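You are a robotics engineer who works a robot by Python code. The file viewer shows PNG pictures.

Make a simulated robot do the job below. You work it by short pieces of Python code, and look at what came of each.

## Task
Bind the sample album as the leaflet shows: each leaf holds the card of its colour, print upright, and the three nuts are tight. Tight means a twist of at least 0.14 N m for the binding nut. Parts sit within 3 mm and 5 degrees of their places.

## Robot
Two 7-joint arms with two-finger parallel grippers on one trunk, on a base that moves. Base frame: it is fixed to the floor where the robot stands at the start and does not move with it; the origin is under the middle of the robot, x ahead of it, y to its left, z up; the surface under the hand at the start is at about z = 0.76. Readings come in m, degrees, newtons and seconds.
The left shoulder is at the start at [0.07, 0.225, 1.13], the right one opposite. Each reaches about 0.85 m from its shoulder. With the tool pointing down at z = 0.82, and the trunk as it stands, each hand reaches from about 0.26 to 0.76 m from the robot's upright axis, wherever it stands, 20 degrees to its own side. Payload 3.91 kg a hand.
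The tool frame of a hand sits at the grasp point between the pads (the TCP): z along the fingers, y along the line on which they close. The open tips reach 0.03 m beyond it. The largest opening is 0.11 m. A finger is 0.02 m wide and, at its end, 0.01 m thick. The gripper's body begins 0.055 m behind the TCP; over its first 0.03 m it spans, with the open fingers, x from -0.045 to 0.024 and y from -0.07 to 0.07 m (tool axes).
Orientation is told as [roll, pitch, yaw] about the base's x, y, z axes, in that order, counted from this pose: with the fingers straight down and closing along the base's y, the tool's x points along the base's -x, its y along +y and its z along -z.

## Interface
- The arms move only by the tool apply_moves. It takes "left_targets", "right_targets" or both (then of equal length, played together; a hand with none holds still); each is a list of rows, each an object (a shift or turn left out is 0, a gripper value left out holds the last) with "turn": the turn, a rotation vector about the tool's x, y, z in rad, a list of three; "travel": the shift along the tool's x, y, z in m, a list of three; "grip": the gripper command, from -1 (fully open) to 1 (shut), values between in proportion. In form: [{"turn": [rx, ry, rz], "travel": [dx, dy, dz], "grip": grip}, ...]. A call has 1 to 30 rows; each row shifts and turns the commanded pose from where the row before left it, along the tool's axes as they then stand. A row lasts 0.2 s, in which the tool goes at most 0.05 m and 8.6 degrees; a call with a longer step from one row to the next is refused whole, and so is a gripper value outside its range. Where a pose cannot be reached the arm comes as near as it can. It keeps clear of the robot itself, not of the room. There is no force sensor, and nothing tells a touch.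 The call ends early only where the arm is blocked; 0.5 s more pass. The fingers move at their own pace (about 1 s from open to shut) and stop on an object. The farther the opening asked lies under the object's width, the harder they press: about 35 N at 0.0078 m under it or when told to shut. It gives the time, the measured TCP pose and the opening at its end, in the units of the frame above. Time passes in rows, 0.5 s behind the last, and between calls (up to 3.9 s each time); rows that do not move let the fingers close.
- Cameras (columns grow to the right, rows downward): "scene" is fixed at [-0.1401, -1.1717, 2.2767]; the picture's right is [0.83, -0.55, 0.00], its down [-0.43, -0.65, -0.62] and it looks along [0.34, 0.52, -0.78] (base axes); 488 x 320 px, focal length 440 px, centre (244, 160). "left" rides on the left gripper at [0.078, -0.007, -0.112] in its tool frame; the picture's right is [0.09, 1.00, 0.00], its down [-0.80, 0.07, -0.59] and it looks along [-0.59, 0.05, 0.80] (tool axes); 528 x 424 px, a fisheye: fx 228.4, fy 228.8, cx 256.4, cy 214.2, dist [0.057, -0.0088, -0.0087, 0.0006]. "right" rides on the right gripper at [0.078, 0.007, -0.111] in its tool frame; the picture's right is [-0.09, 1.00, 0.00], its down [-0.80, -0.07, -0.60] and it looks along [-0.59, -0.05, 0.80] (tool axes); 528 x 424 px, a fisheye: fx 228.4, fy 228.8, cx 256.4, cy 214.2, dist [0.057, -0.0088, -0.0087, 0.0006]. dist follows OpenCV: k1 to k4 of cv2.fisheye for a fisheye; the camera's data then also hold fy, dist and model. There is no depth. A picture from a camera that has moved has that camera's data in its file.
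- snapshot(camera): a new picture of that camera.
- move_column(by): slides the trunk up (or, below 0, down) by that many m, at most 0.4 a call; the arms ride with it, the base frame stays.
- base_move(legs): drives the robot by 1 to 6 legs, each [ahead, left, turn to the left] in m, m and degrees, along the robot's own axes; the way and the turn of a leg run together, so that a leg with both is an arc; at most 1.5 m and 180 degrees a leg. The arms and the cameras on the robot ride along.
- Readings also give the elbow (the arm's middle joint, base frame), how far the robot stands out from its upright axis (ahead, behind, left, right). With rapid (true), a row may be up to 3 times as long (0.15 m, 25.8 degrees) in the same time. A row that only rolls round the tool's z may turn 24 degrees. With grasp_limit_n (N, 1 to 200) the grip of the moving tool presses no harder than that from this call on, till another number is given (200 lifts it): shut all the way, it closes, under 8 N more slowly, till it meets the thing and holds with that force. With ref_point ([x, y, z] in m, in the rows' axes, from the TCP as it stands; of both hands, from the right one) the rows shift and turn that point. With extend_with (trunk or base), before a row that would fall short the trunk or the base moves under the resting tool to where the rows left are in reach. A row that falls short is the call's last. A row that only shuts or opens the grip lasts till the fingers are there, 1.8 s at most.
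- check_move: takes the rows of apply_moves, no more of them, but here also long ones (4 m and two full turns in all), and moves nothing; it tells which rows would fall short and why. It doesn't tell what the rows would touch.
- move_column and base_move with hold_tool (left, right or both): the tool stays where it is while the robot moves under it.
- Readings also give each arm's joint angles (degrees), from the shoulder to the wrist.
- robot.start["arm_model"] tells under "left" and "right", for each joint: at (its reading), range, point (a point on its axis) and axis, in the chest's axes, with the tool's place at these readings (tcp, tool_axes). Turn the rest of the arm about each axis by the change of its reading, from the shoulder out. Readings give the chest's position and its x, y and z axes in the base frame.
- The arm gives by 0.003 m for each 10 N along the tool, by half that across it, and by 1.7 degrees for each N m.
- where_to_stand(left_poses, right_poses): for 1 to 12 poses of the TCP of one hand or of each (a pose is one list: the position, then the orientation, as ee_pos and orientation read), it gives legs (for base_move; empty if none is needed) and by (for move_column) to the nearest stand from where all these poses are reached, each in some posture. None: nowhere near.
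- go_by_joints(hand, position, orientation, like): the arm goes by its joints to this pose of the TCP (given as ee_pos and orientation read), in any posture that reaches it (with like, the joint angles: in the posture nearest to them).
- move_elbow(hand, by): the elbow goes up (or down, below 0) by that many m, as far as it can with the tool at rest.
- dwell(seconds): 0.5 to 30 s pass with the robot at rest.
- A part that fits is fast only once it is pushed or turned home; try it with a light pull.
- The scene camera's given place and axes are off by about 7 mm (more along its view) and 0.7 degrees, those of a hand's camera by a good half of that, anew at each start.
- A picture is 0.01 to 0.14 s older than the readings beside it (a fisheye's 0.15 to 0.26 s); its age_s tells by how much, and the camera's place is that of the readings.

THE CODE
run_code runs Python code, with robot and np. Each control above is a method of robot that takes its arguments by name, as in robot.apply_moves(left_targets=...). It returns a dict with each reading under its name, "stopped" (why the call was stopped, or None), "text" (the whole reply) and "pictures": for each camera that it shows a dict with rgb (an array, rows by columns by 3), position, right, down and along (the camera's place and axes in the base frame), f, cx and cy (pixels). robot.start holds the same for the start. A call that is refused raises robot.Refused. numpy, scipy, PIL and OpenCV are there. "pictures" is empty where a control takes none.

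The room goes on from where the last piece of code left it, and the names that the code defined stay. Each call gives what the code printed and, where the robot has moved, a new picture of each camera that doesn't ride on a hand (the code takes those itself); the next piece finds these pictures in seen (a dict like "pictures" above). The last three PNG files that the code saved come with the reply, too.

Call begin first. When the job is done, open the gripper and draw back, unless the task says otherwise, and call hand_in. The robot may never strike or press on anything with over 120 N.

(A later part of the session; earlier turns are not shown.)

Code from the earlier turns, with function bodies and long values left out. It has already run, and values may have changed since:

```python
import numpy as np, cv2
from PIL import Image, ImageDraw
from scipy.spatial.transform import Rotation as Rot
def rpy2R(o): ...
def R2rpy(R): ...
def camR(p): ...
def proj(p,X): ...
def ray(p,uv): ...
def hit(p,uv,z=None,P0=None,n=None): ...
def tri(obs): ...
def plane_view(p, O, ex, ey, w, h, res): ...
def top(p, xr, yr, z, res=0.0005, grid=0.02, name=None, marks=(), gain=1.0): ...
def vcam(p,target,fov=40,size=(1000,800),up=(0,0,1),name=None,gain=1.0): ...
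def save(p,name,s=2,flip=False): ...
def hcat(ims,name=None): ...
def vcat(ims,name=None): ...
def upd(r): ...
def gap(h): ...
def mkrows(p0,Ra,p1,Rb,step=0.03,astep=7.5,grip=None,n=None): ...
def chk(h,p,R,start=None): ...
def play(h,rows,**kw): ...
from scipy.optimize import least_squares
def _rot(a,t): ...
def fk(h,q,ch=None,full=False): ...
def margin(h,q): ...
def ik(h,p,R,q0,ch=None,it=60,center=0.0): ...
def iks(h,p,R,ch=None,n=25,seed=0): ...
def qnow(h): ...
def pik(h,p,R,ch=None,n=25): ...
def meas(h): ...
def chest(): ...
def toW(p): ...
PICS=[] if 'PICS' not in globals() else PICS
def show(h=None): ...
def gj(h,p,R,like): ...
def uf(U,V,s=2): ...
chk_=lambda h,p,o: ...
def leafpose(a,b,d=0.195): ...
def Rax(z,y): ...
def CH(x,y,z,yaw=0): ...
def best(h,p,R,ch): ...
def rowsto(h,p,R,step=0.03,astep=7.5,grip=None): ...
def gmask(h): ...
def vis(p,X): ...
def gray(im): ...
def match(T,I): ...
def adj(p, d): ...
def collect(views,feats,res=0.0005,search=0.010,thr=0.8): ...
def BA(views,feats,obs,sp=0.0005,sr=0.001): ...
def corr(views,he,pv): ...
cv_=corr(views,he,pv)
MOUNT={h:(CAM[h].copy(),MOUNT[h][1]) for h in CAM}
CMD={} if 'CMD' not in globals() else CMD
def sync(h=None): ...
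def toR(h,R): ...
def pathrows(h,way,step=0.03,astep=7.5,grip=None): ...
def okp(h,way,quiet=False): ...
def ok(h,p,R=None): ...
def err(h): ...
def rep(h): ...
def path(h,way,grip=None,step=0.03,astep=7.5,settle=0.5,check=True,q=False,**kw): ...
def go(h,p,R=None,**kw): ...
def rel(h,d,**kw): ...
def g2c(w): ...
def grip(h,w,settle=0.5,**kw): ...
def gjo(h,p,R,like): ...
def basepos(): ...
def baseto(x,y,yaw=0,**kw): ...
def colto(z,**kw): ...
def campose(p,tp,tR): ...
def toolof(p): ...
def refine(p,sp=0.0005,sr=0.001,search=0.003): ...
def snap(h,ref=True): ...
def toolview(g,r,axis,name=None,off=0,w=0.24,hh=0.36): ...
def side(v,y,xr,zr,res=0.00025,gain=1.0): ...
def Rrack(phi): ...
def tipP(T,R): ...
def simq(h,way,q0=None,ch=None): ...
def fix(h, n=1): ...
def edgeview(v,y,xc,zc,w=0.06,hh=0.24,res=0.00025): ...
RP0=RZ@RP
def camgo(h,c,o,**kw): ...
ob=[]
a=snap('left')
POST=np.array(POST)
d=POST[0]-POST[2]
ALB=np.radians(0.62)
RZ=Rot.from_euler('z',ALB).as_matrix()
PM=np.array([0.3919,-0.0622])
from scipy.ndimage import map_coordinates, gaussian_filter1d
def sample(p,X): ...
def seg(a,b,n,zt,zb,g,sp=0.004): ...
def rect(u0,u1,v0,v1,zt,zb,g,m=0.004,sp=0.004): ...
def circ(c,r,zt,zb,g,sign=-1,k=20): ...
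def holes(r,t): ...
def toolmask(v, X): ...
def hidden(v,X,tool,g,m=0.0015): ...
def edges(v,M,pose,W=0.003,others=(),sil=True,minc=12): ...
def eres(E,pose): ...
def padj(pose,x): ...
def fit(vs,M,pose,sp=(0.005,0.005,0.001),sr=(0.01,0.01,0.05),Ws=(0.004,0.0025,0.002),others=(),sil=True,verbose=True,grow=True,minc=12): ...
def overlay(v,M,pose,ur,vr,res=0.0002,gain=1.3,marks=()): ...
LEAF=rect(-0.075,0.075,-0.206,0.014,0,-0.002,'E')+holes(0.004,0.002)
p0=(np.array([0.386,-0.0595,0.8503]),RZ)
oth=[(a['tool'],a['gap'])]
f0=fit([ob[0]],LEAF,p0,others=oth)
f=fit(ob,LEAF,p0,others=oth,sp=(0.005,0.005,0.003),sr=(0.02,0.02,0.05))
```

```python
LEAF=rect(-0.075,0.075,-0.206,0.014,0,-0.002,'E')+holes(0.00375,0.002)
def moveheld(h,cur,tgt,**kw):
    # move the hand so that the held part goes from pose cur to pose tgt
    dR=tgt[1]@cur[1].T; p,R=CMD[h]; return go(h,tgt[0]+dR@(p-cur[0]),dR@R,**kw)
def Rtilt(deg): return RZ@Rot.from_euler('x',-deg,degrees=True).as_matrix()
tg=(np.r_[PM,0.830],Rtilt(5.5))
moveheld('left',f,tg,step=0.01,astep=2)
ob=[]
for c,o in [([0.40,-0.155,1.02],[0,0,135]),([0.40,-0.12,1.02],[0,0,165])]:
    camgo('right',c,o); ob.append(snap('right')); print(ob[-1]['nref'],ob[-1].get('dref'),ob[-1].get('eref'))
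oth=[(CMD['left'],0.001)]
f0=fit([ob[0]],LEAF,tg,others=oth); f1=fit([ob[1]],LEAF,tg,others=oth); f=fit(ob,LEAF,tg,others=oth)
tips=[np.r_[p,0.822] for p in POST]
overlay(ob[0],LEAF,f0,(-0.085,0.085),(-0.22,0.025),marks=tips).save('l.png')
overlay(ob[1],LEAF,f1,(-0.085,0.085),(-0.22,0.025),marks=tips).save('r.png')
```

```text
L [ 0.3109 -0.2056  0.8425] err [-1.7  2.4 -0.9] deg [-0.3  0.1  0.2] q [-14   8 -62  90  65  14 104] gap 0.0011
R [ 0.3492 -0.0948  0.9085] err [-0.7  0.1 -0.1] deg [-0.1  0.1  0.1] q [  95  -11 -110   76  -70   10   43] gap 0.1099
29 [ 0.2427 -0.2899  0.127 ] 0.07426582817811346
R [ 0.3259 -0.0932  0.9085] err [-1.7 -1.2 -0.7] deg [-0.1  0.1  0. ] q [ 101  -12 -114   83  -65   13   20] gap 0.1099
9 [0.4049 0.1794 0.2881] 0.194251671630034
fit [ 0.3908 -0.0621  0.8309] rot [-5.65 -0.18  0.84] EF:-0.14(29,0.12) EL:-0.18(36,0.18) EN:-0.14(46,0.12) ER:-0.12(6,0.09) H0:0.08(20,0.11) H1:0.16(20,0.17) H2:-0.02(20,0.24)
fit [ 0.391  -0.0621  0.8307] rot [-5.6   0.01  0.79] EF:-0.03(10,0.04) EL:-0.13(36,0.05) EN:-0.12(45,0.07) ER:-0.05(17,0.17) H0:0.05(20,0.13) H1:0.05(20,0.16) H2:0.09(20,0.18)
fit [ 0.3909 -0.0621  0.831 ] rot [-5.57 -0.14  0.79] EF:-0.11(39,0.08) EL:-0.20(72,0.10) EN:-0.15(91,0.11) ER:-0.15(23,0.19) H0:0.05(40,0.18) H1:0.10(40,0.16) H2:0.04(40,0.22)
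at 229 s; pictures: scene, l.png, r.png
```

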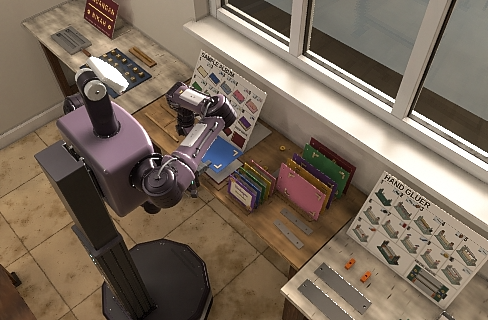

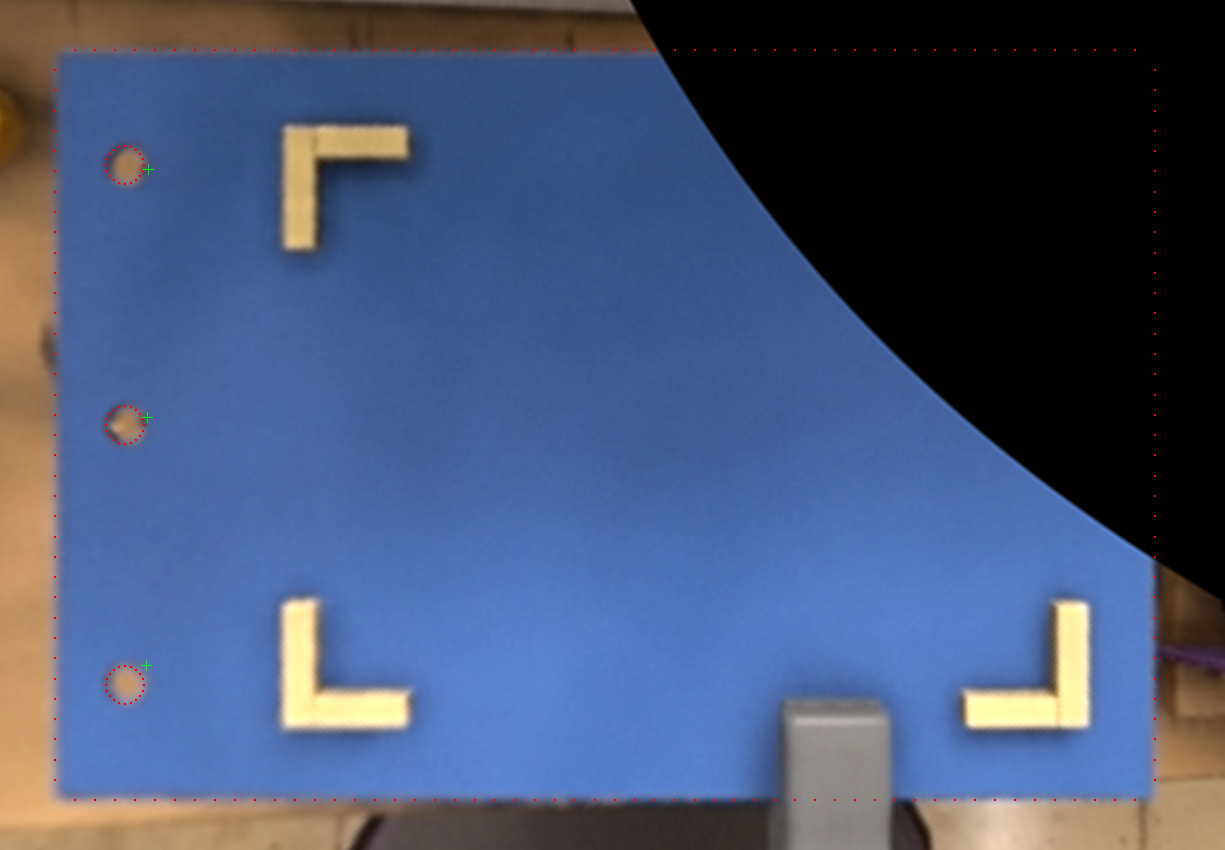

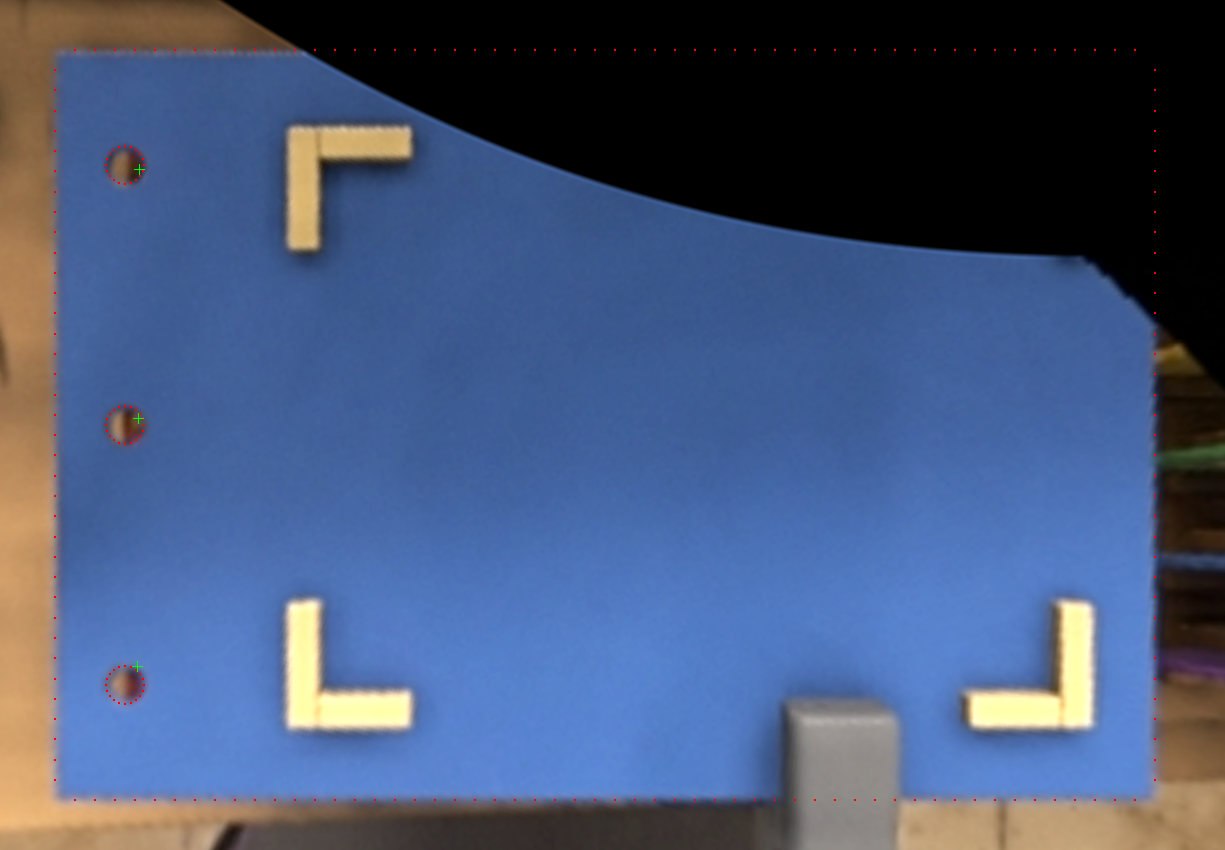

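```python
camgo('right',[0.40,-0.15,1.02],[0,0,140])
def look(M,guess,others=(),**kw):
    v=snap('right'); ff=fit([v],M,guess,others=others,**kw); return v,ff
for z in [0.8255,0.8215,0.814]:
    tg=(np.r_[PM,z],Rtilt(5.5))
    moveheld('left',f,tg,step=0.002,astep=2)
    v,f=look(LEAF,tg,[(CMD['left'],0.001)]); print(v['nref'],'off mm',np.round((f[0]-tg[0])*1000,2))
    if np.abs(f[0]-tg[0]).max()>0.0012: break
overlay(v,LEAF,f,(-0.085,0.085),(-0.22,0.025),marks=tips).save('l.png')
```

```text
R [ 0.3442 -0.0944  0.9085] err [-1.4  2.6 -2.5] deg [0.  0.  0.2] q [  97  -11 -111   78  -70   11   40] gap 0.1099
L [ 0.3115 -0.2054  0.837 ] err [-2.4  0.2 -0.4] deg [-0.4 -0.   0.4] q [-14   8 -62  89  65  15 104] gap 0.0011
fit [ 0.391  -0.0636  0.8261] rot [-5.57 -0.12  0.78] EF:-0.06(26,0.22) EL:-0.11(36,0.11) EN:-0.10(46,0.05) ER:-0.08(8,0.13) H0:0.25(20,0.73) H1:0.01(20,0.28) H2:0.11(20,0.23)
22 off mm [-0.86 -1.4   0.62]
at 233 s; pictures: scene, l.png
```

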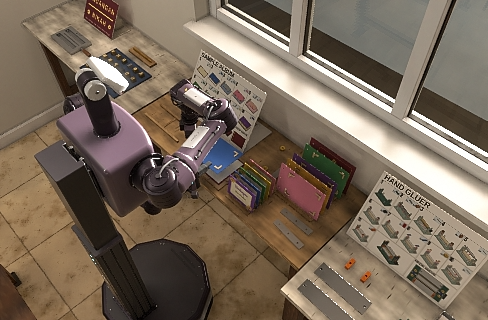

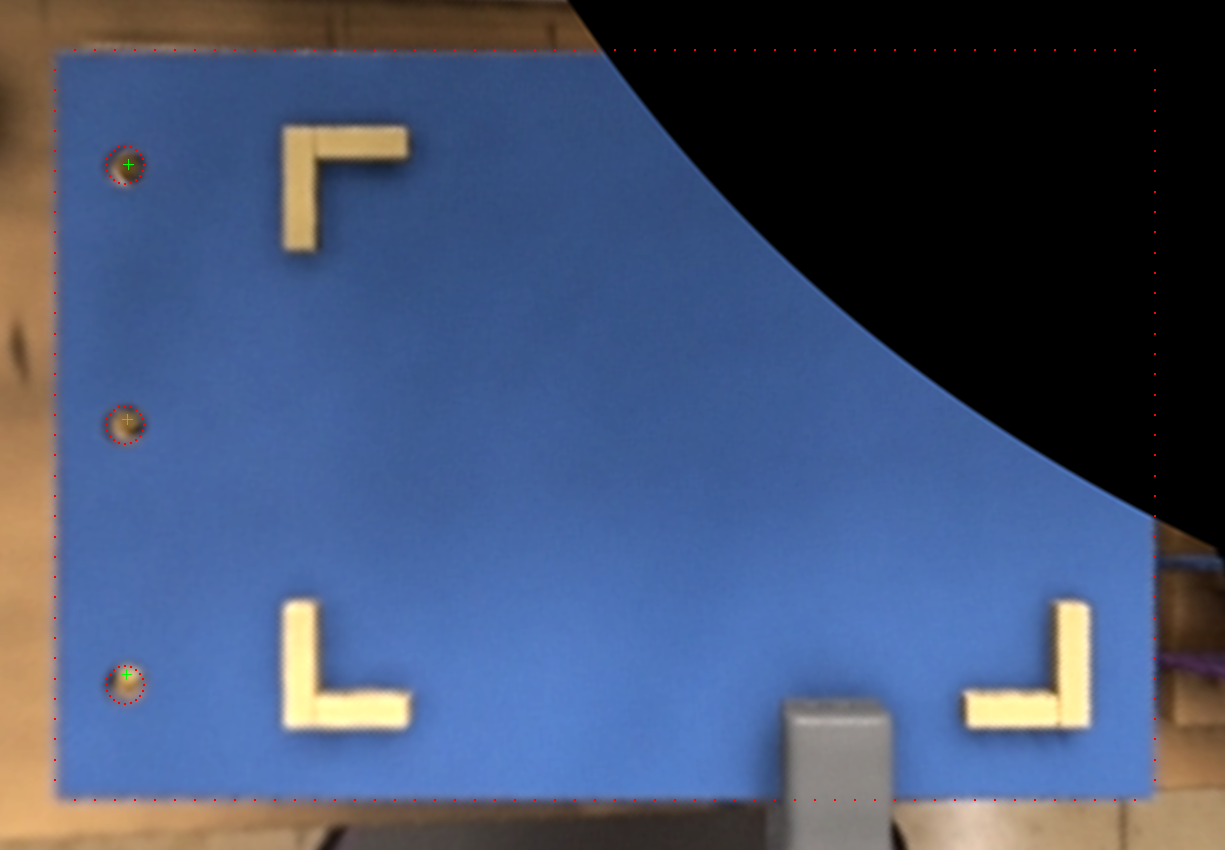

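```python
def servo(h,M,f,tg,tol=0.0004,n=6,gain=0.8,others=None,**kw):
    for i in range(n):
        e=f[0]-tg[0]; ea=np.degrees(Rot.from_matrix(f[1]@tg[1].T).as_rotvec())
        if np.abs(e[:2]).max()<tol and abs(e[2])<0.001 and abs(ea[2])<0.3: return v_last[0],f
        g=gain if np.abs(e[:2]).max()<0.003 else 1
        t2=(f[0]-e*np.array([g,g,1]),Rot.from_rotvec(-np.radians(ea)*0.8).as_matrix()@f[1])
        moveheld(h,f,t2,step=0.003,astep=2,q=True,check=False)
        v,f=look(M,t2,[(CMD[h],0.001)],verbose=False,**kw); v_last[0]=v
        print(' n',v['nref'],'off',np.round((f[0]-tg[0])*1000,2),np.round(np.degrees(Rot.from_matrix(f[1]@tg[1].T).as_rotvec()),2),'err',np.round(err(h)[0],1))
    return v,f
v_last=[v]
v,f=servo('left',LEAF,f,tg)
for z in [0.8225,0.819,0.814]:
    tg=(np.r_[PM,z],Rtilt(5.5))
    v,f=servo('left',LEAF,f,tg,tol=0.0006,n=3)
    if np.abs(f[0]-tg[0]).max()>0.0012: break
overlay(v,LEAF,f,(-0.085,0.085),(-0.22,0.025),marks=tips).save('l.png')
```

```text
n 22 off [ 0.74 -0.18 -0.08] [-0.12 -0.03 -0.35] err [-1.   0.8 -0.5]
 n 23 off [ 0.21 -0.08  0.25] [ 0.18  0.11 -0.05] err [-0.9  0.5 -0.6]
 n 23 off [ 0.25 -0.27  0.47] [0.17 0.27 0.03] err [-1.4  0.8  0.7]
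 n 23 off [ 0.33 -0.29 -0.3 ] [-0.16  0.09 -0.02] err [-1.2  0.4  1.4]
 n 23 off [-0.13 -0.09  0.57] [-0.04 -0.18  0.04] err [-2.  -0.2  1.1]
at 239 s; pictures: scene, l.png
```

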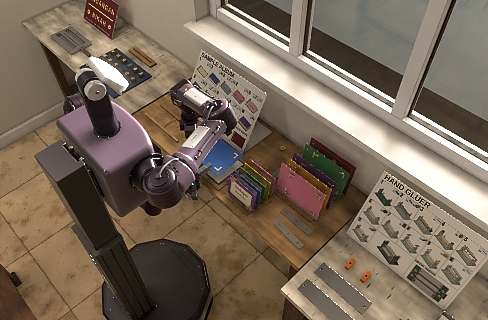

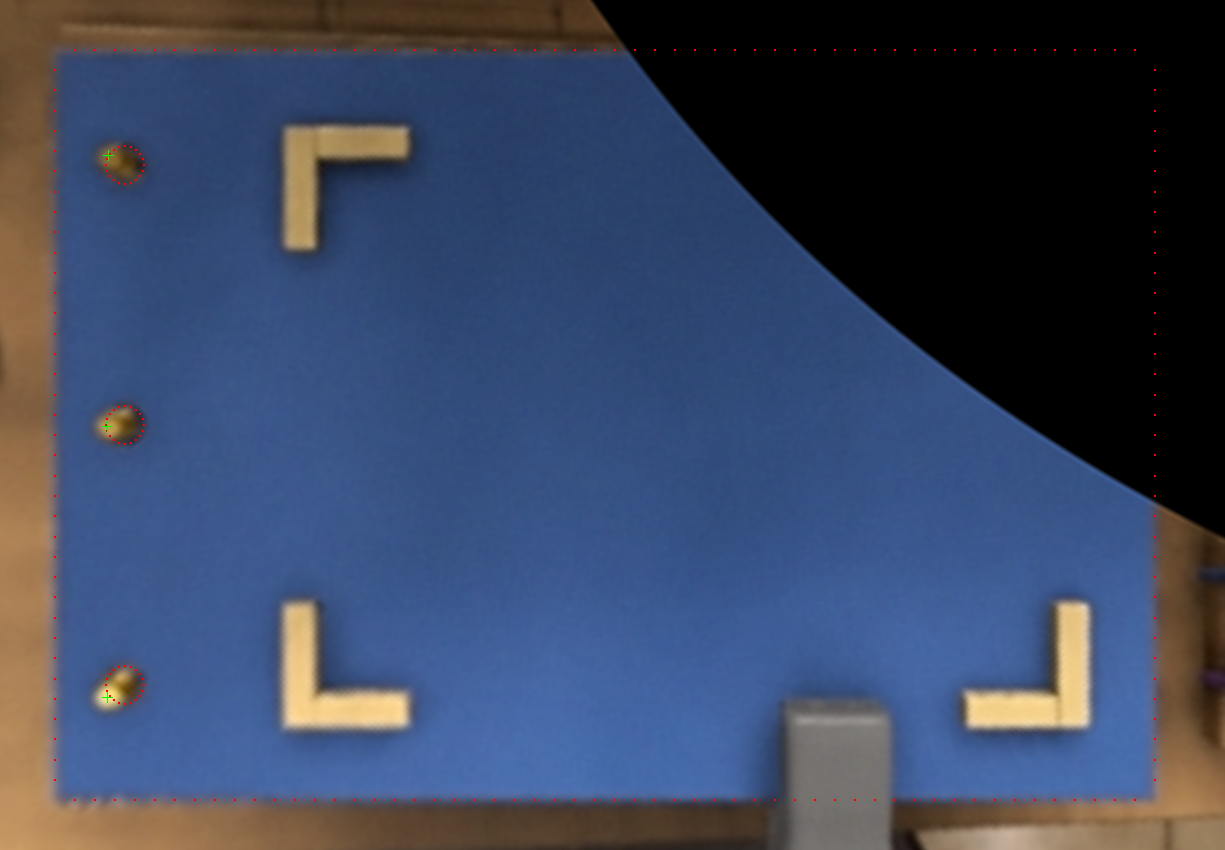

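```python
LEAFE=rect(-0.075,0.075,-0.206,0.014,0,-0.002,'E')
for z in [0.804,0.794,0.787]:
    tg=(np.r_[PM,z],Rtilt(5.5))
    v,f=servo('left',LEAFE,f,tg,tol=0.0008,n=2)
    if np.abs(f[0]-tg[0]).max()>0.0015: break
a=snap('left'); print(a['tool'][0],a['nref']); rep('left')
vcam(a,[0.32,-0.21,0.785],45,(1200,800),name='r.png',gain=1.4)
overlay(v,LEAF,f,(-0.095,0.095),(-0.23,0.03),marks=tips).save('l.png')
```

```text
n 23 off [ 0.56 -0.04 -0.1 ] [ 0.12 -0.15 -0.04] err [-1.9  0.4  0.9]
 n 23 off [ 0.08 -0.    0.24] [ 0.06 -0.07 -0.04] err [-1.5  1.1  0.8]
 n 23 off [ 0.11 -0.82 -0.41] [ 0.24  0.05 -0.06] err [-0.6  0.  -0.4]
 n 23 off [ 0.26  0.21 -0.21] [ 0.27 -0.21 -0.09] err [-1.9  0.8 -0.1]
[ 0.3097 -0.2038  0.7983] 17
L [ 0.3111 -0.2032  0.798 ] err [-1.9  0.8 -0.1] deg [ 0.1  0.3 -0.1] q [-13   5 -60  78  65  19 111] gap 0.0011
at 245 s; pictures: scene, r.png, l.png
```

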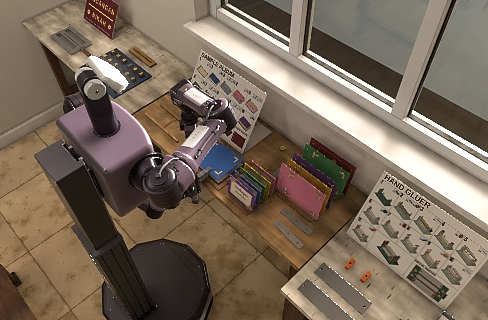

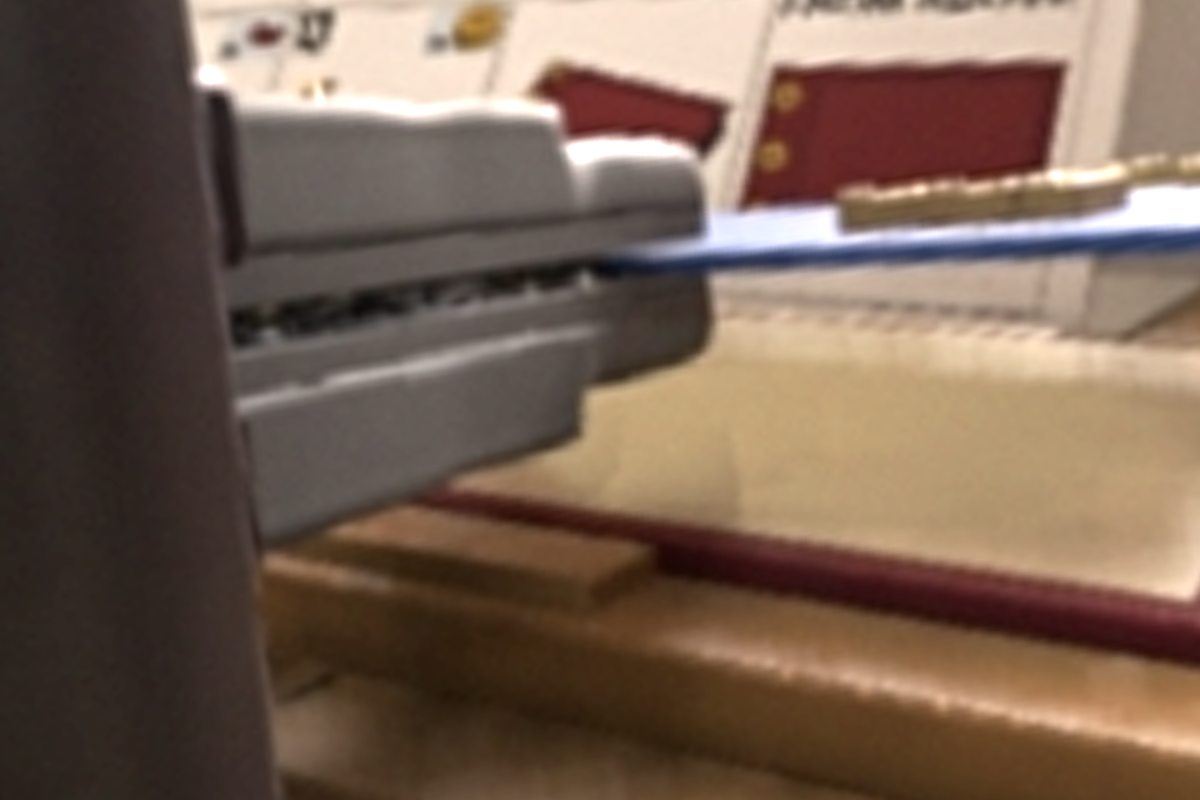

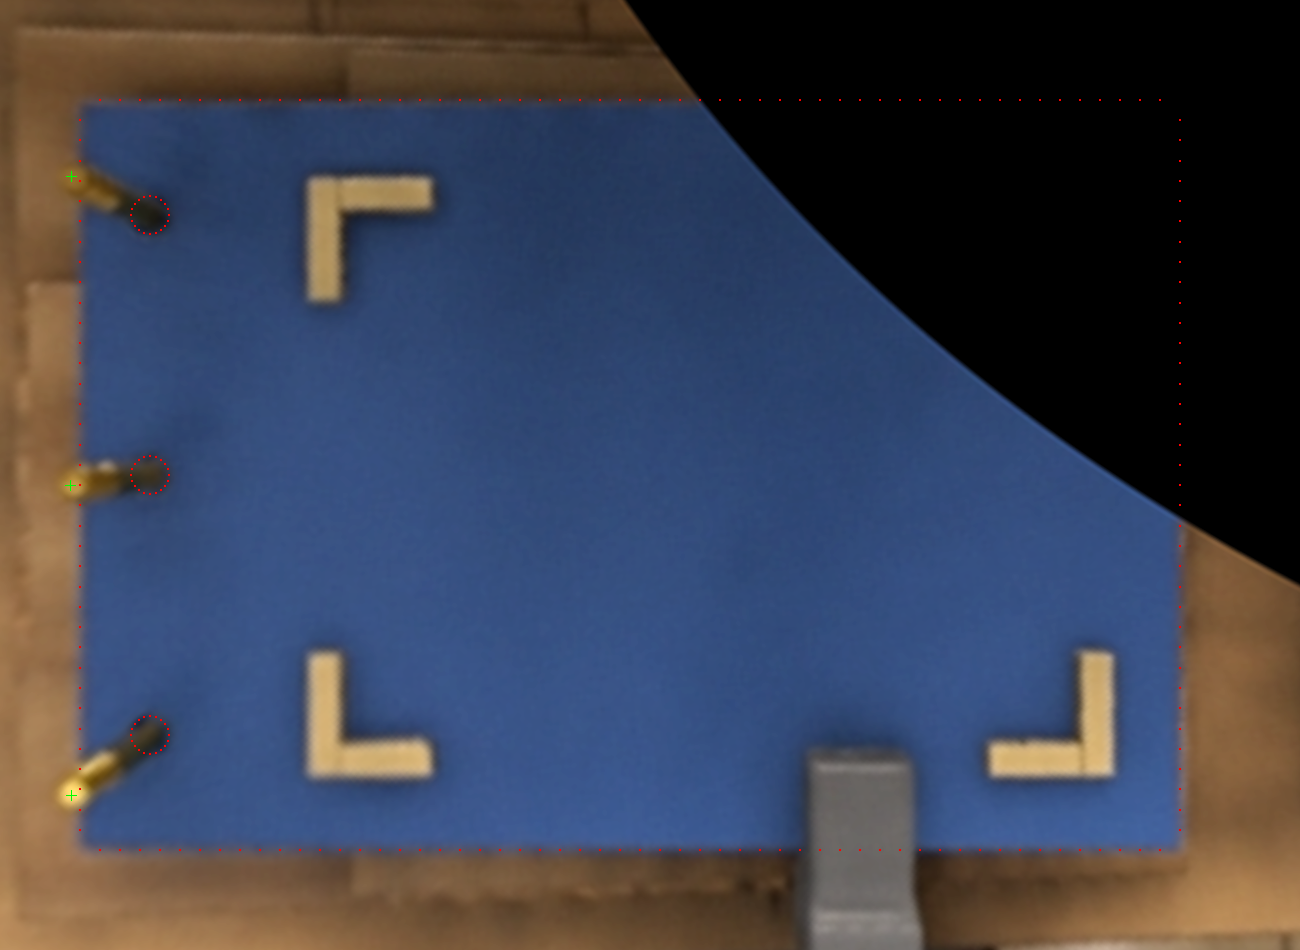

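```python
rel('left',[0,0,-0.004],step=0.002)
grip('left',0.008)
a=snap('left'); v1=snap('right')
rel('left',[-0.04,0,0],step=0.005)
b=snap('left'); v2=snap('right')
hcat([vcam(a,[0.32,-0.21,0.785],50,(700,500),gain=1.4)['rgb'],vcam(b,[0.32,-0.21,0.785],50,(700,500),gain=1.4)['rgb']],'r.png')
f=fit([v2],LEAFE,(np.r_[PM,0.7755],RZ),Ws=(0.003,0.002,0.0015))
overlay(v2,LEAF,f,(-0.095,0.095),(-0.23,0.03),marks=tips).save('l.png')
```

```text
L [ 0.3111 -0.2032  0.794 ] err [0.1 0.2 0.2] deg [ 0.1  0.3 -0.1] q [-13   4 -60  78  65  19 111] gap 0.0011
grip left 0.008 -> 0.0081 err [-0.1  0.3 -0.4] [-0.   0.4 -0. ]
L [ 0.2711 -0.2032  0.794 ] err [-2.6  0.5  1. ] deg [-0.1  0.2 -0.1] q [-18   5 -62  80  67  22 111] gap 0.0081
fit [ 0.3908 -0.0628  0.7775] rot [ 0.75 -0.17 -0.13] EF:0.27(31,0.08) EL:0.22(36,0.23) EN:0.29(54,0.19) ER:0.21(17,0.18)
at 250 s; pictures: scene, r.png, l.png
```

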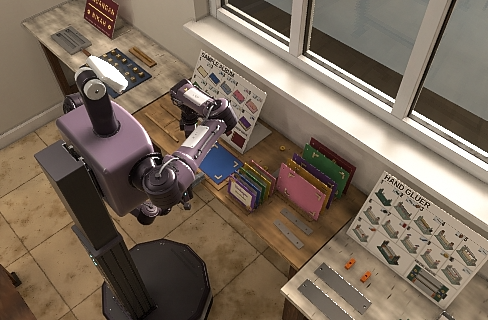

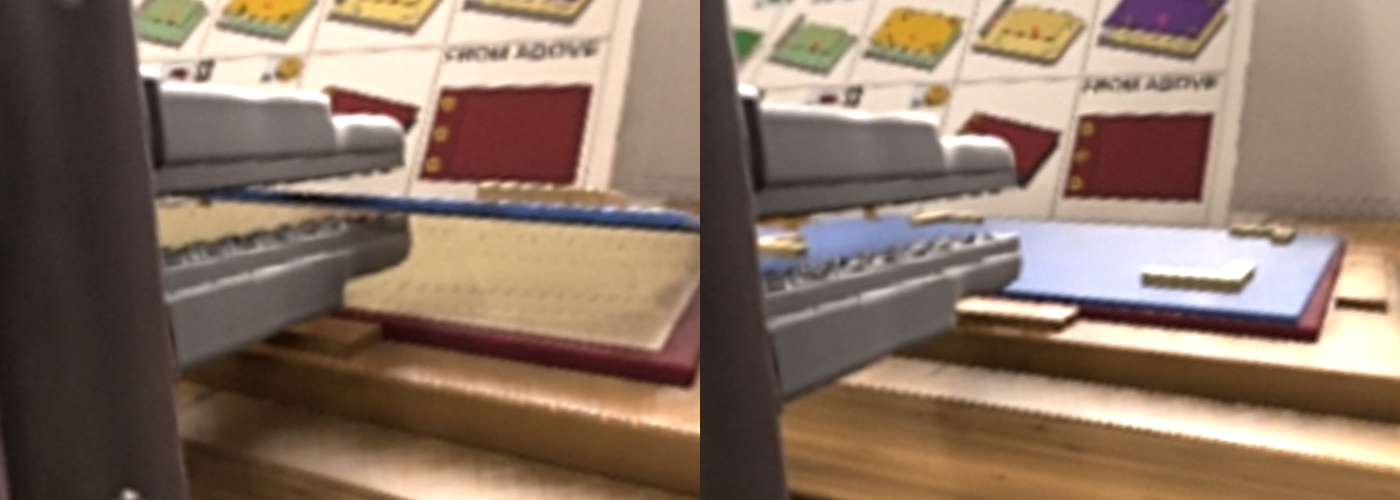

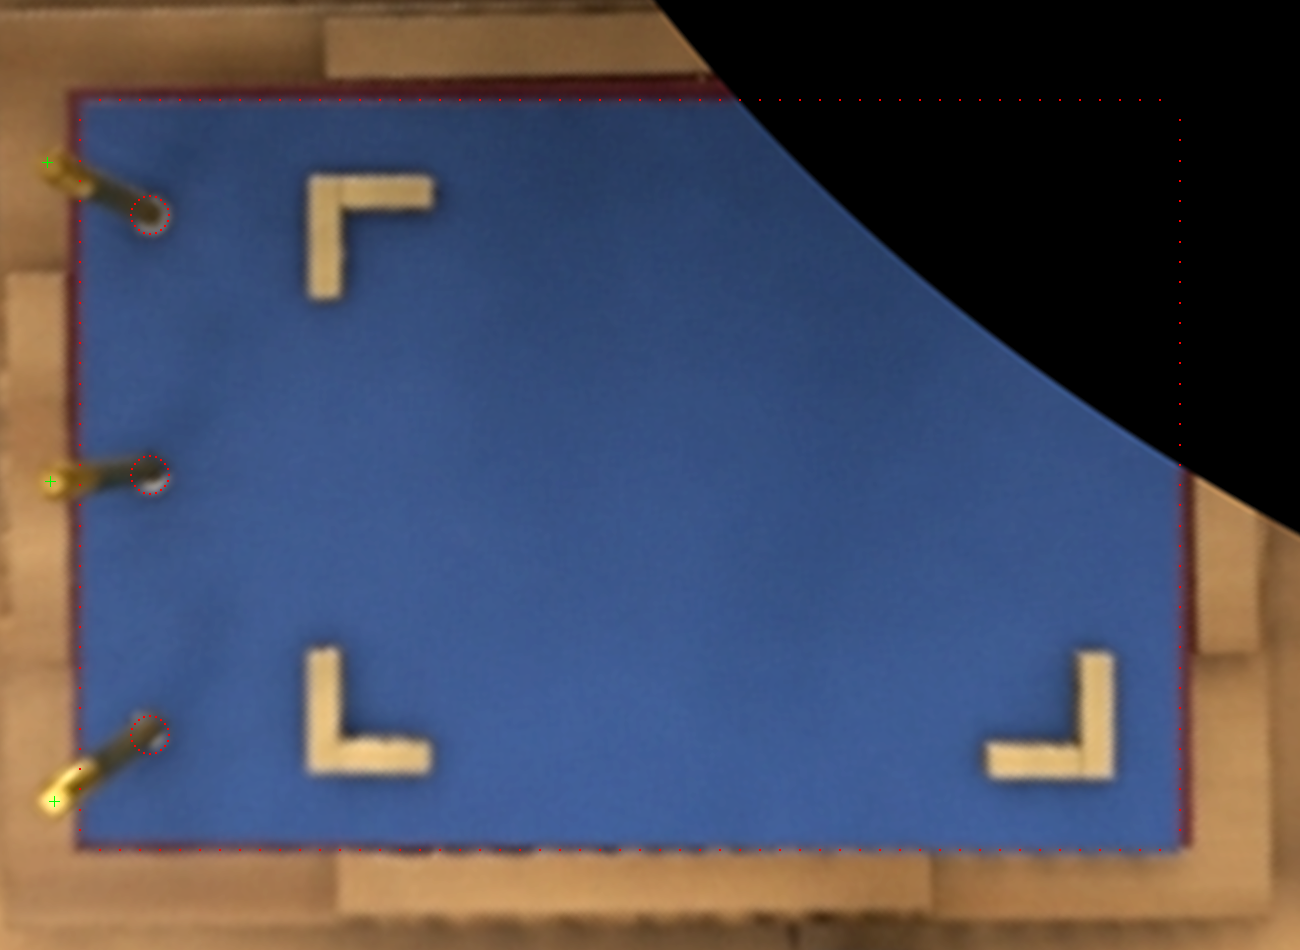

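```python
def corners(Ui=0.0525,V0=-0.0395,V1=-0.1855,w=0.006,L=0.024,h=0.0035):
    M=[]
    for su,U in[(1,Ui),(-1,-Ui)]:
        for sv,V in[(1,V0),(-1,V1)]:
            g='C'+('F' if su>0 else 'N')+('L' if sv>0 else 'R'); m=0.002
            M+=seg((U+su*w,V+sv*(w-m)),(U+su*w,V-sv*(L-w-m)),(su,0),h,h,g+'uo',0.002)
            M+=seg((U,V-sv*m),(U,V-sv*(L-w-m)),(-su,0),h,h,g+'ui',0.002)
            M+=seg((U+su*(w-m),V+sv*w),(U-su*(L-w-m),V+sv*w),(0,sv),h,h,g+'vo',0.002)
            M+=seg((U-su*m,V),(U-su*(L-w-m),V),(0,-sv),h,h,g+'vi',0.002)
    return M
hv=[p for p in PICS if p['h']=='right' and p['id']>=ob[0]['id']-3 and p['id']<=ob[1]['id']]
print([(p['id'],p['nref']) for p in hv])
data=[]
for p in hv:
    g=(np.array([0.386,-0.0595,0.8503]),RZ) if p['id']<ob[0]['id'] else (np.array([0.391,-0.0621,0.8308]),Rtilt(5.5))
    data.append((p,fit([p],LEAF,g,others=[(CMD['left'],0.001)],verbose=False)))
par=np.array([0.0525,-0.0395,-0.1855,0.006,0.0035])
for it in range(3):
    M=corners(par[0],par[1],par[2],par[3],0.024,par[4]); Es=[edges(p,M,ps,0.002) for p,ps in data]
    def fun(x):
        M=corners(x[0],x[1],x[2],x[3],0.024+(x[3]-par[3]),x[4]); r=[]
        for E,(p,ps) in zip(Es,data):
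            r.append(eres([(e[0],np.array(M[e[0]][:3]))+e[2:] for e in E],ps))
        return np.concatenate(r)/0.0002
    def fun(x):
        r=[]
        for E,(p,ps) in zip(Es,data):
            E2=[]
            for e in E:
                g=e[5]; su=1 if g[1]=='F' else -1; sv=1 if g[2]=='L' else -1; P=e[1].copy(); P[2]=x[4]
                if g[3]=='u': P[0]=su*(x[0]+(x[3] if g[4]=='o' else 0))
                else: P[1]=(x[1] if sv>0 else x[2])+(sv*x[3] if g[4]=='o' else 0)
                E2.append((e[0],P)+e[2:])
            r.append(eres(E2,ps))
        return np.concatenate(r)/0.0002
    s=least_squares(fun,par,loss='soft_l1',x_scale=0.001); par=s.x; print(par*1000,np.median(np.abs(s.fun))*0.2)
CP=par.copy()
```

```text
[(50, 5), (51, 0), (53, 29), (54, 9)]
[  52.5341  -39.3547 -184.6591    6.212     3.8947] 0.09979031899639766
[  52.5384  -39.3489 -184.6483    6.2071    3.905 ] 0.0970520425041914
[  52.538   -39.3483 -184.6482    6.2061    3.9057] 0.09852654635392893
at 250 s; pictures: none, as the robot has not moved
```

```python
CORN=corners(CP[0],CP[1],CP[2],CP[3],0.024,CP[4])
go('left',[0.23,-0.12,0.80],RP0)
a=snap('left')
vs=[]
for c,o in [([0.40,-0.15,0.97],[0,0,140]),([0.41,-0.17,0.97],[0,0,180]),([0.39,-0.23,0.98],[0,0,95])]:
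    camgo('right',c,o); vs.append(snap('right')); print(vs[-1]['nref'])
g=(np.array([0.3908,-0.0628,0.776]),np.eye(3))
for v in vs: fit([v],CORN,g,sp=(0.005,0.005,0.003),sr=(0.02,0.02,0.05),Ws=(0.0025,0.002),verbose=False,grow=False); ff=fit([v],CORN,g,sp=(0.005,0.005,0.003),sr=(0.02,0.02,0.05),Ws=(0.0025,0.002),verbose=False,grow=False); print(ff[0],np.degrees(Rot.from_matrix(ff[1]).as_rotvec()))
f=fit(vs,CORN,g,sp=(0.005,0.005,0.003),sr=(0.02,0.02,0.05),Ws=(0.0025,0.002),verbose=False,grow=False); print(f[0],np.degrees(Rot.from_matrix(f[1]).as_rotvec()))
vcam(a,[0.33,-0.19,0.775],60,(1400,500),name='r.png',gain=1.3)
overlay(vs[1],LEAF+CORN,f,(-0.095,0.095),(-0.23,0.03),marks=tips).save('l.png')
```

```text
L [ 0.23 -0.12  0.8 ] err [-1.3  1.  -1.8] deg [-0.1 -0.   0. ] q [-24  20 -62  91  70  22 111] gap 0.0081
R [ 0.3442 -0.0944  0.8585] err [-1.1 -0.7 -2.7] deg [0.  0.  0.2] q [  91  -13 -116   73  -66    8   38] gap 0.1099
15
R [ 0.3315 -0.1633  0.8585] err [ 0.1 -0.5 -2. ] deg [ 0.1  0.1 -0.1] q [  98   -3 -123   91  -57    8    4] gap 0.1099
0
R [ 0.3898 -0.1512  0.8685] err [-2.1  0.5 -0.9] deg [-0.1  0.1  0.1] q [  88   -2 -109   73  -71    3   72] gap 0.1099
12
[ 0.3913 -0.0623  0.7764] [-0.0455 -0.0469 -0.265 ]
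[ 0.392  -0.0625  0.7766] [ 0.0156 -0.0251 -0.3817]
[ 0.3913 -0.0624  0.7763] [-0.1312 -0.0277 -0.2692]
[ 0.3915 -0.0624  0.7762] [-0.1554 -0.1391 -0.3049]
at 258 s; pictures: scene, r.png, l.png
```

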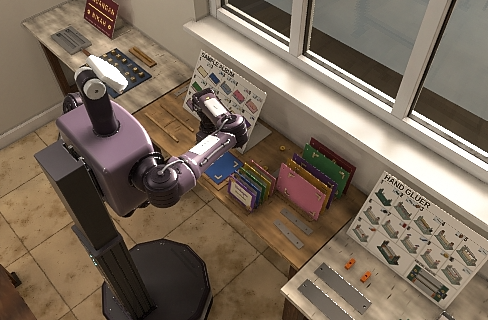

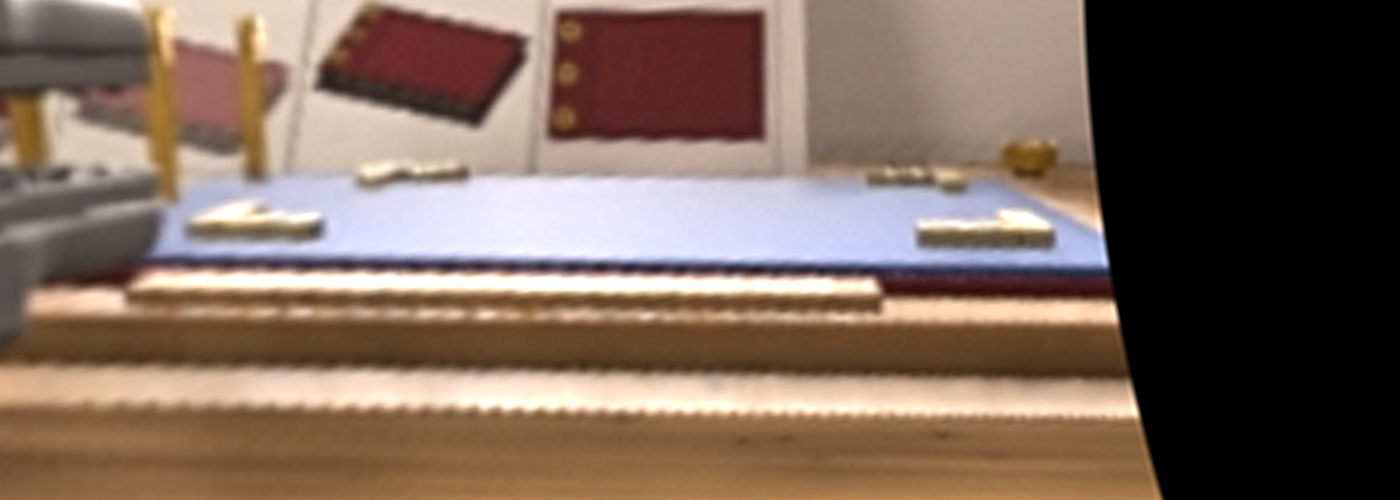

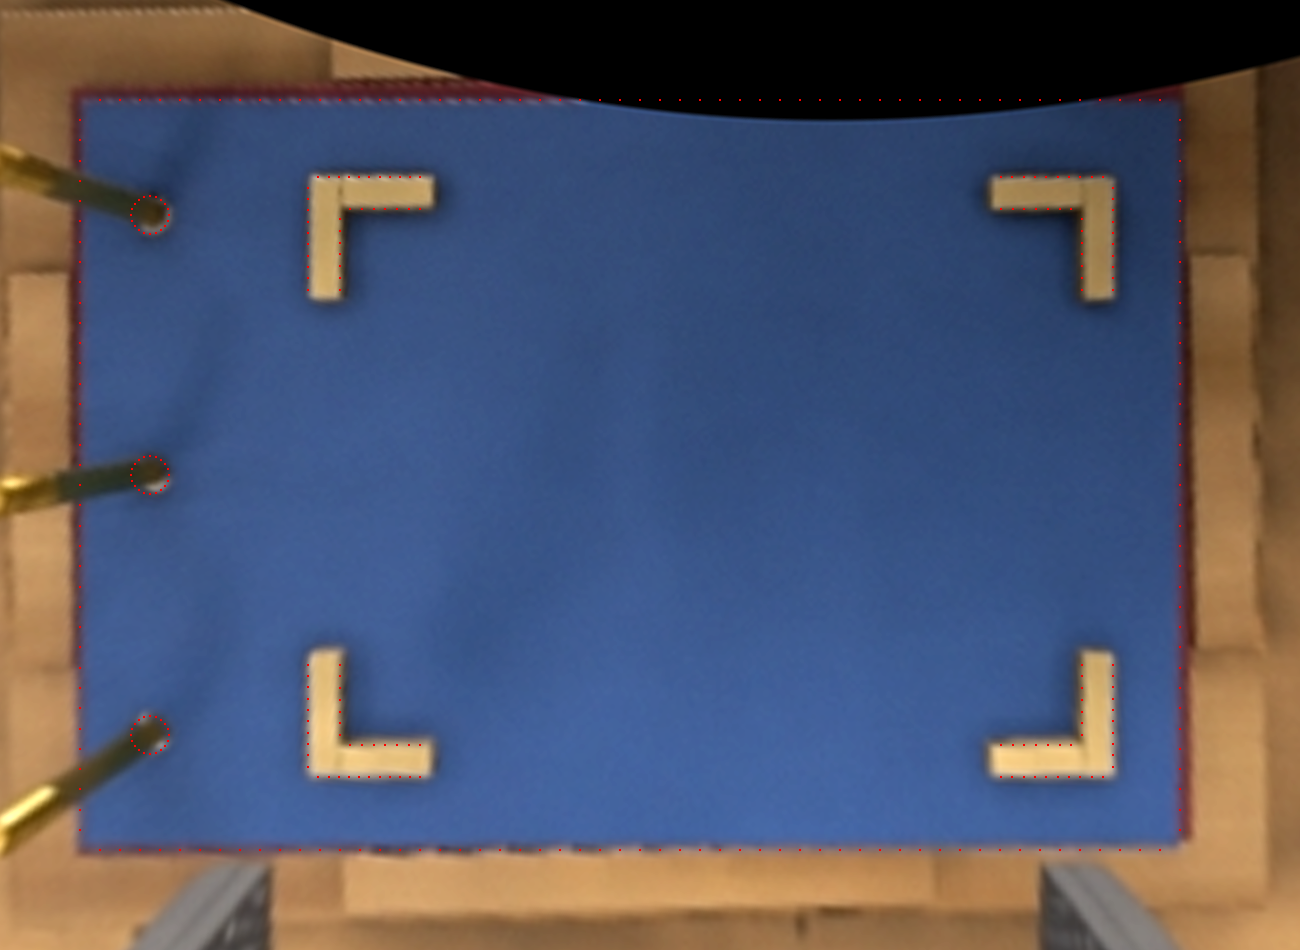

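```python
def fitc(vs,g,M=None,**kw):
    a=dict(sp=(0.005,0.005,0.003),sr=(0.01,0.01,0.05),Ws=(0.0025,0.002),verbose=False,grow=False); a.update(kw)
    return fit(vs,CORN if M is None else M,g,**a)
def pr(f,l=''): print(l,np.round(f[0],4),np.round(np.degrees(Rot.from_matrix(f[1]).as_rotvec()),2))
leaf=(np.array([0.3914,-0.0624,0.7763]),Rot.from_euler('z',-0.28,degrees=True).as_matrix())
go('right',[0.385,-0.228,0.83],[0,0,170],grip=1)
go('right',[0.385,-0.228,0.8105],[0,0,170],step=0.01)
for i in range(8):
    v=snap('right'); ff=fitc([v],leaf,sr=(0.003,0.003,0.02))
    tip=v['tool'][0]+v['tool'][1][:,2]*0.03; hgt=(tip-ff[0])@ff[1][:,2]
    print('cmd tip %.4f'%(CMD['right'][0][2]-0.03),'height over leaf %.2f'%(hgt*1000),v['nref'],'read %.4f'%(v['tcp'][0][2]-0.03))
    if i and hgt<0.0012 and last-hgt<0.0002: break
    last=hgt; rel('right',[0,0,-0.0007],q=True,check=False)
save(v,'l.png',2,True)
```

```text
R [ 0.385 -0.228  0.83 ] err [-1.  -0.1 -2.3] deg [-0.1  0.   0.2] q [  95    5 -127   86  -54    8    2] gap 0.0001
R [ 0.385  -0.228   0.8105] err [-1.4  1.1 -1.3] deg [-0.1  0.1  0.2] q [  93    4 -129   84  -52    7    1] gap 0.0001
cmd tip 0.7805 height over leaf 2.97 0 read 0.7797
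cmd tip 0.7798 height over leaf 2.55 0 read 0.7788
cmd tip 0.7791 height over leaf 1.72 0 read 0.7788
cmd tip 0.7784 height over leaf 0.92 0 read 0.7778
cmd tip 0.7777 height over leaf 0.21 0 read 0.7770
cmd tip 0.7770 height over leaf -0.49 0 read 0.7774
cmd tip 0.7763 height over leaf -1.16 0 read 0.7755
cmd tip 0.7756 height over leaf -1.21 0 read 0.7754
at 269 s; pictures: scene, l.png
```

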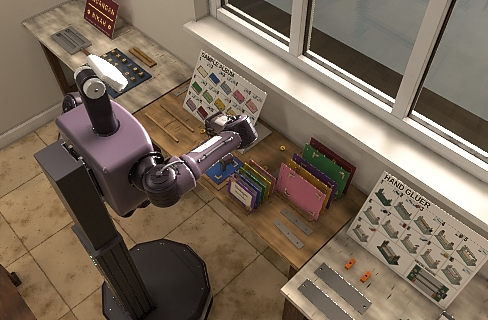

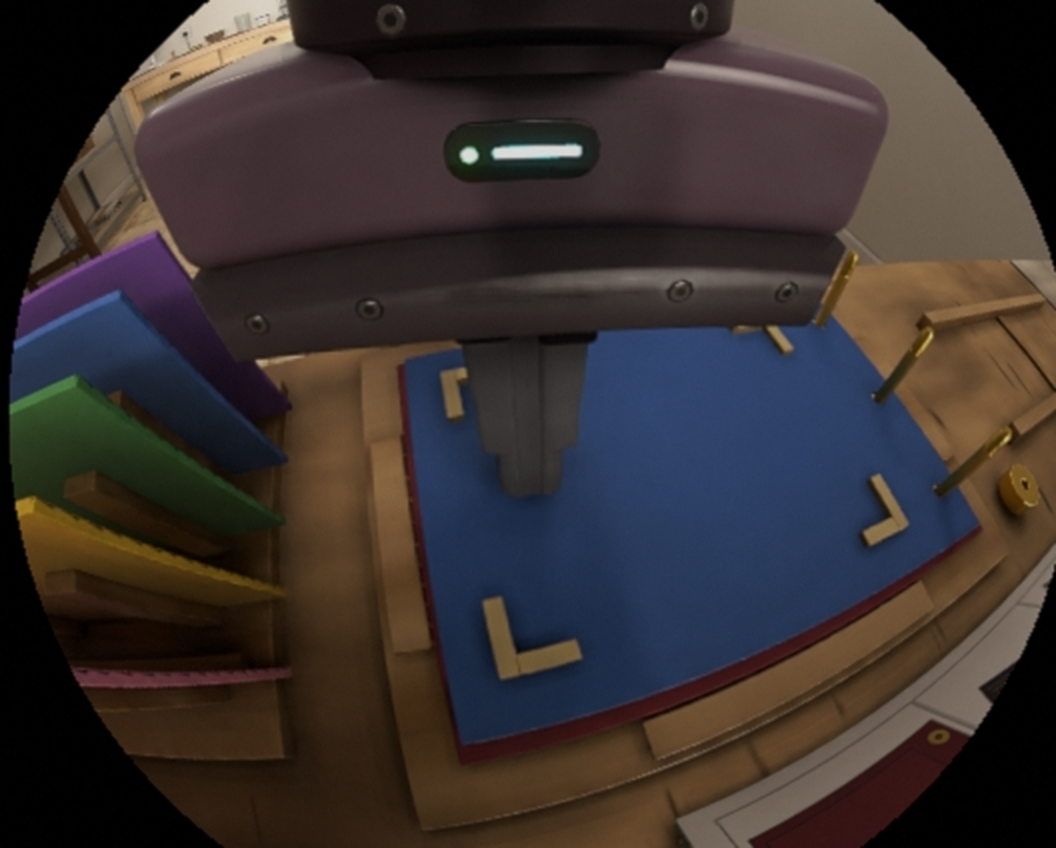

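```python
TIP=0.0288
def leafoff(f):
    # offsets (mm) from the nominal place: at the holes, the centre and the free edge
    o=[np.round((RZ.T@(f[0]+f[1]@np.array([0,v,0])-np.r_[PM,0])-np.array([0,v,0]))[:2]*1000,1) for v in(0,-0.096,-0.206)]
    print('  holes',o[0],'centre',o[1],'free',o[2],'z %.4f'%f[0][2],'rot',np.round(np.degrees(Rot.from_matrix(f[1]@RZ.T).as_rotvec()),2)); return o
leafoff(ff); y0=np.degrees(Rot.from_matrix(ff[1]).as_rotvec())[2]
for i in range(3):
    rel('right',[0.001,0,-0.0003 if i==0 else 0],q=True,check=False); v=snap('right'); ff=fitc([v],ff,sr=(0.003,0.003,0.02)); leafoff(ff)
rel('right',[0,0,0.02],step=0.005)
camgo('right',[0.39,-0.23,0.98],[0,0,95],grip=-1); v=snap('right'); leaf=fitc([v],leaf,sr=(0.003,0.003,0.02)); print(v['nref']); leafoff(leaf)
overlay(v,LEAF+CORN,leaf,(-0.095,0.095),(-0.23,0.03),marks=tips).save('l.png')
```

```text
holes [0.6 0.8] centre [-0.9  0.8] free [-2.7  0.9] z 0.7766 rot [-0.03  0.04 -0.91]
  holes [1.2 1. ] centre [-0.2  1. ] free [-1.8  1. ] z 0.7758 rot [-0.04  0.07 -0.84]
  holes [1.1 0.7] centre [0.  0.7] free [-1.2  0.7] z 0.7766 rot [-0.05  0.1  -0.66]
  holes [0.6 0.1] centre [-0.4  0.1] free [-1.7  0.1] z 0.7765 rot [-0.04  0.12 -0.63]
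R [ 0.388  -0.228   0.8253] err [-0.8  0.3 -0.3] deg [-0.1  0.   0.2] q [  95    4 -128   84  -53    8    1] gap 0.0001
R [ 0.3898 -0.1512  0.8685] err [-1.1  1.   0.4] deg [-0.1 -0.   0.2] q [  88   -2 -110   73  -71    3   71] gap 0.1097
13
  holes [0.8 0.1] centre [-0.3  0.1] free [-1.5  0.1] z 0.7766 rot [ 0.02  0.03 -0.64]
at 276 s; pictures: scene, l.png
```

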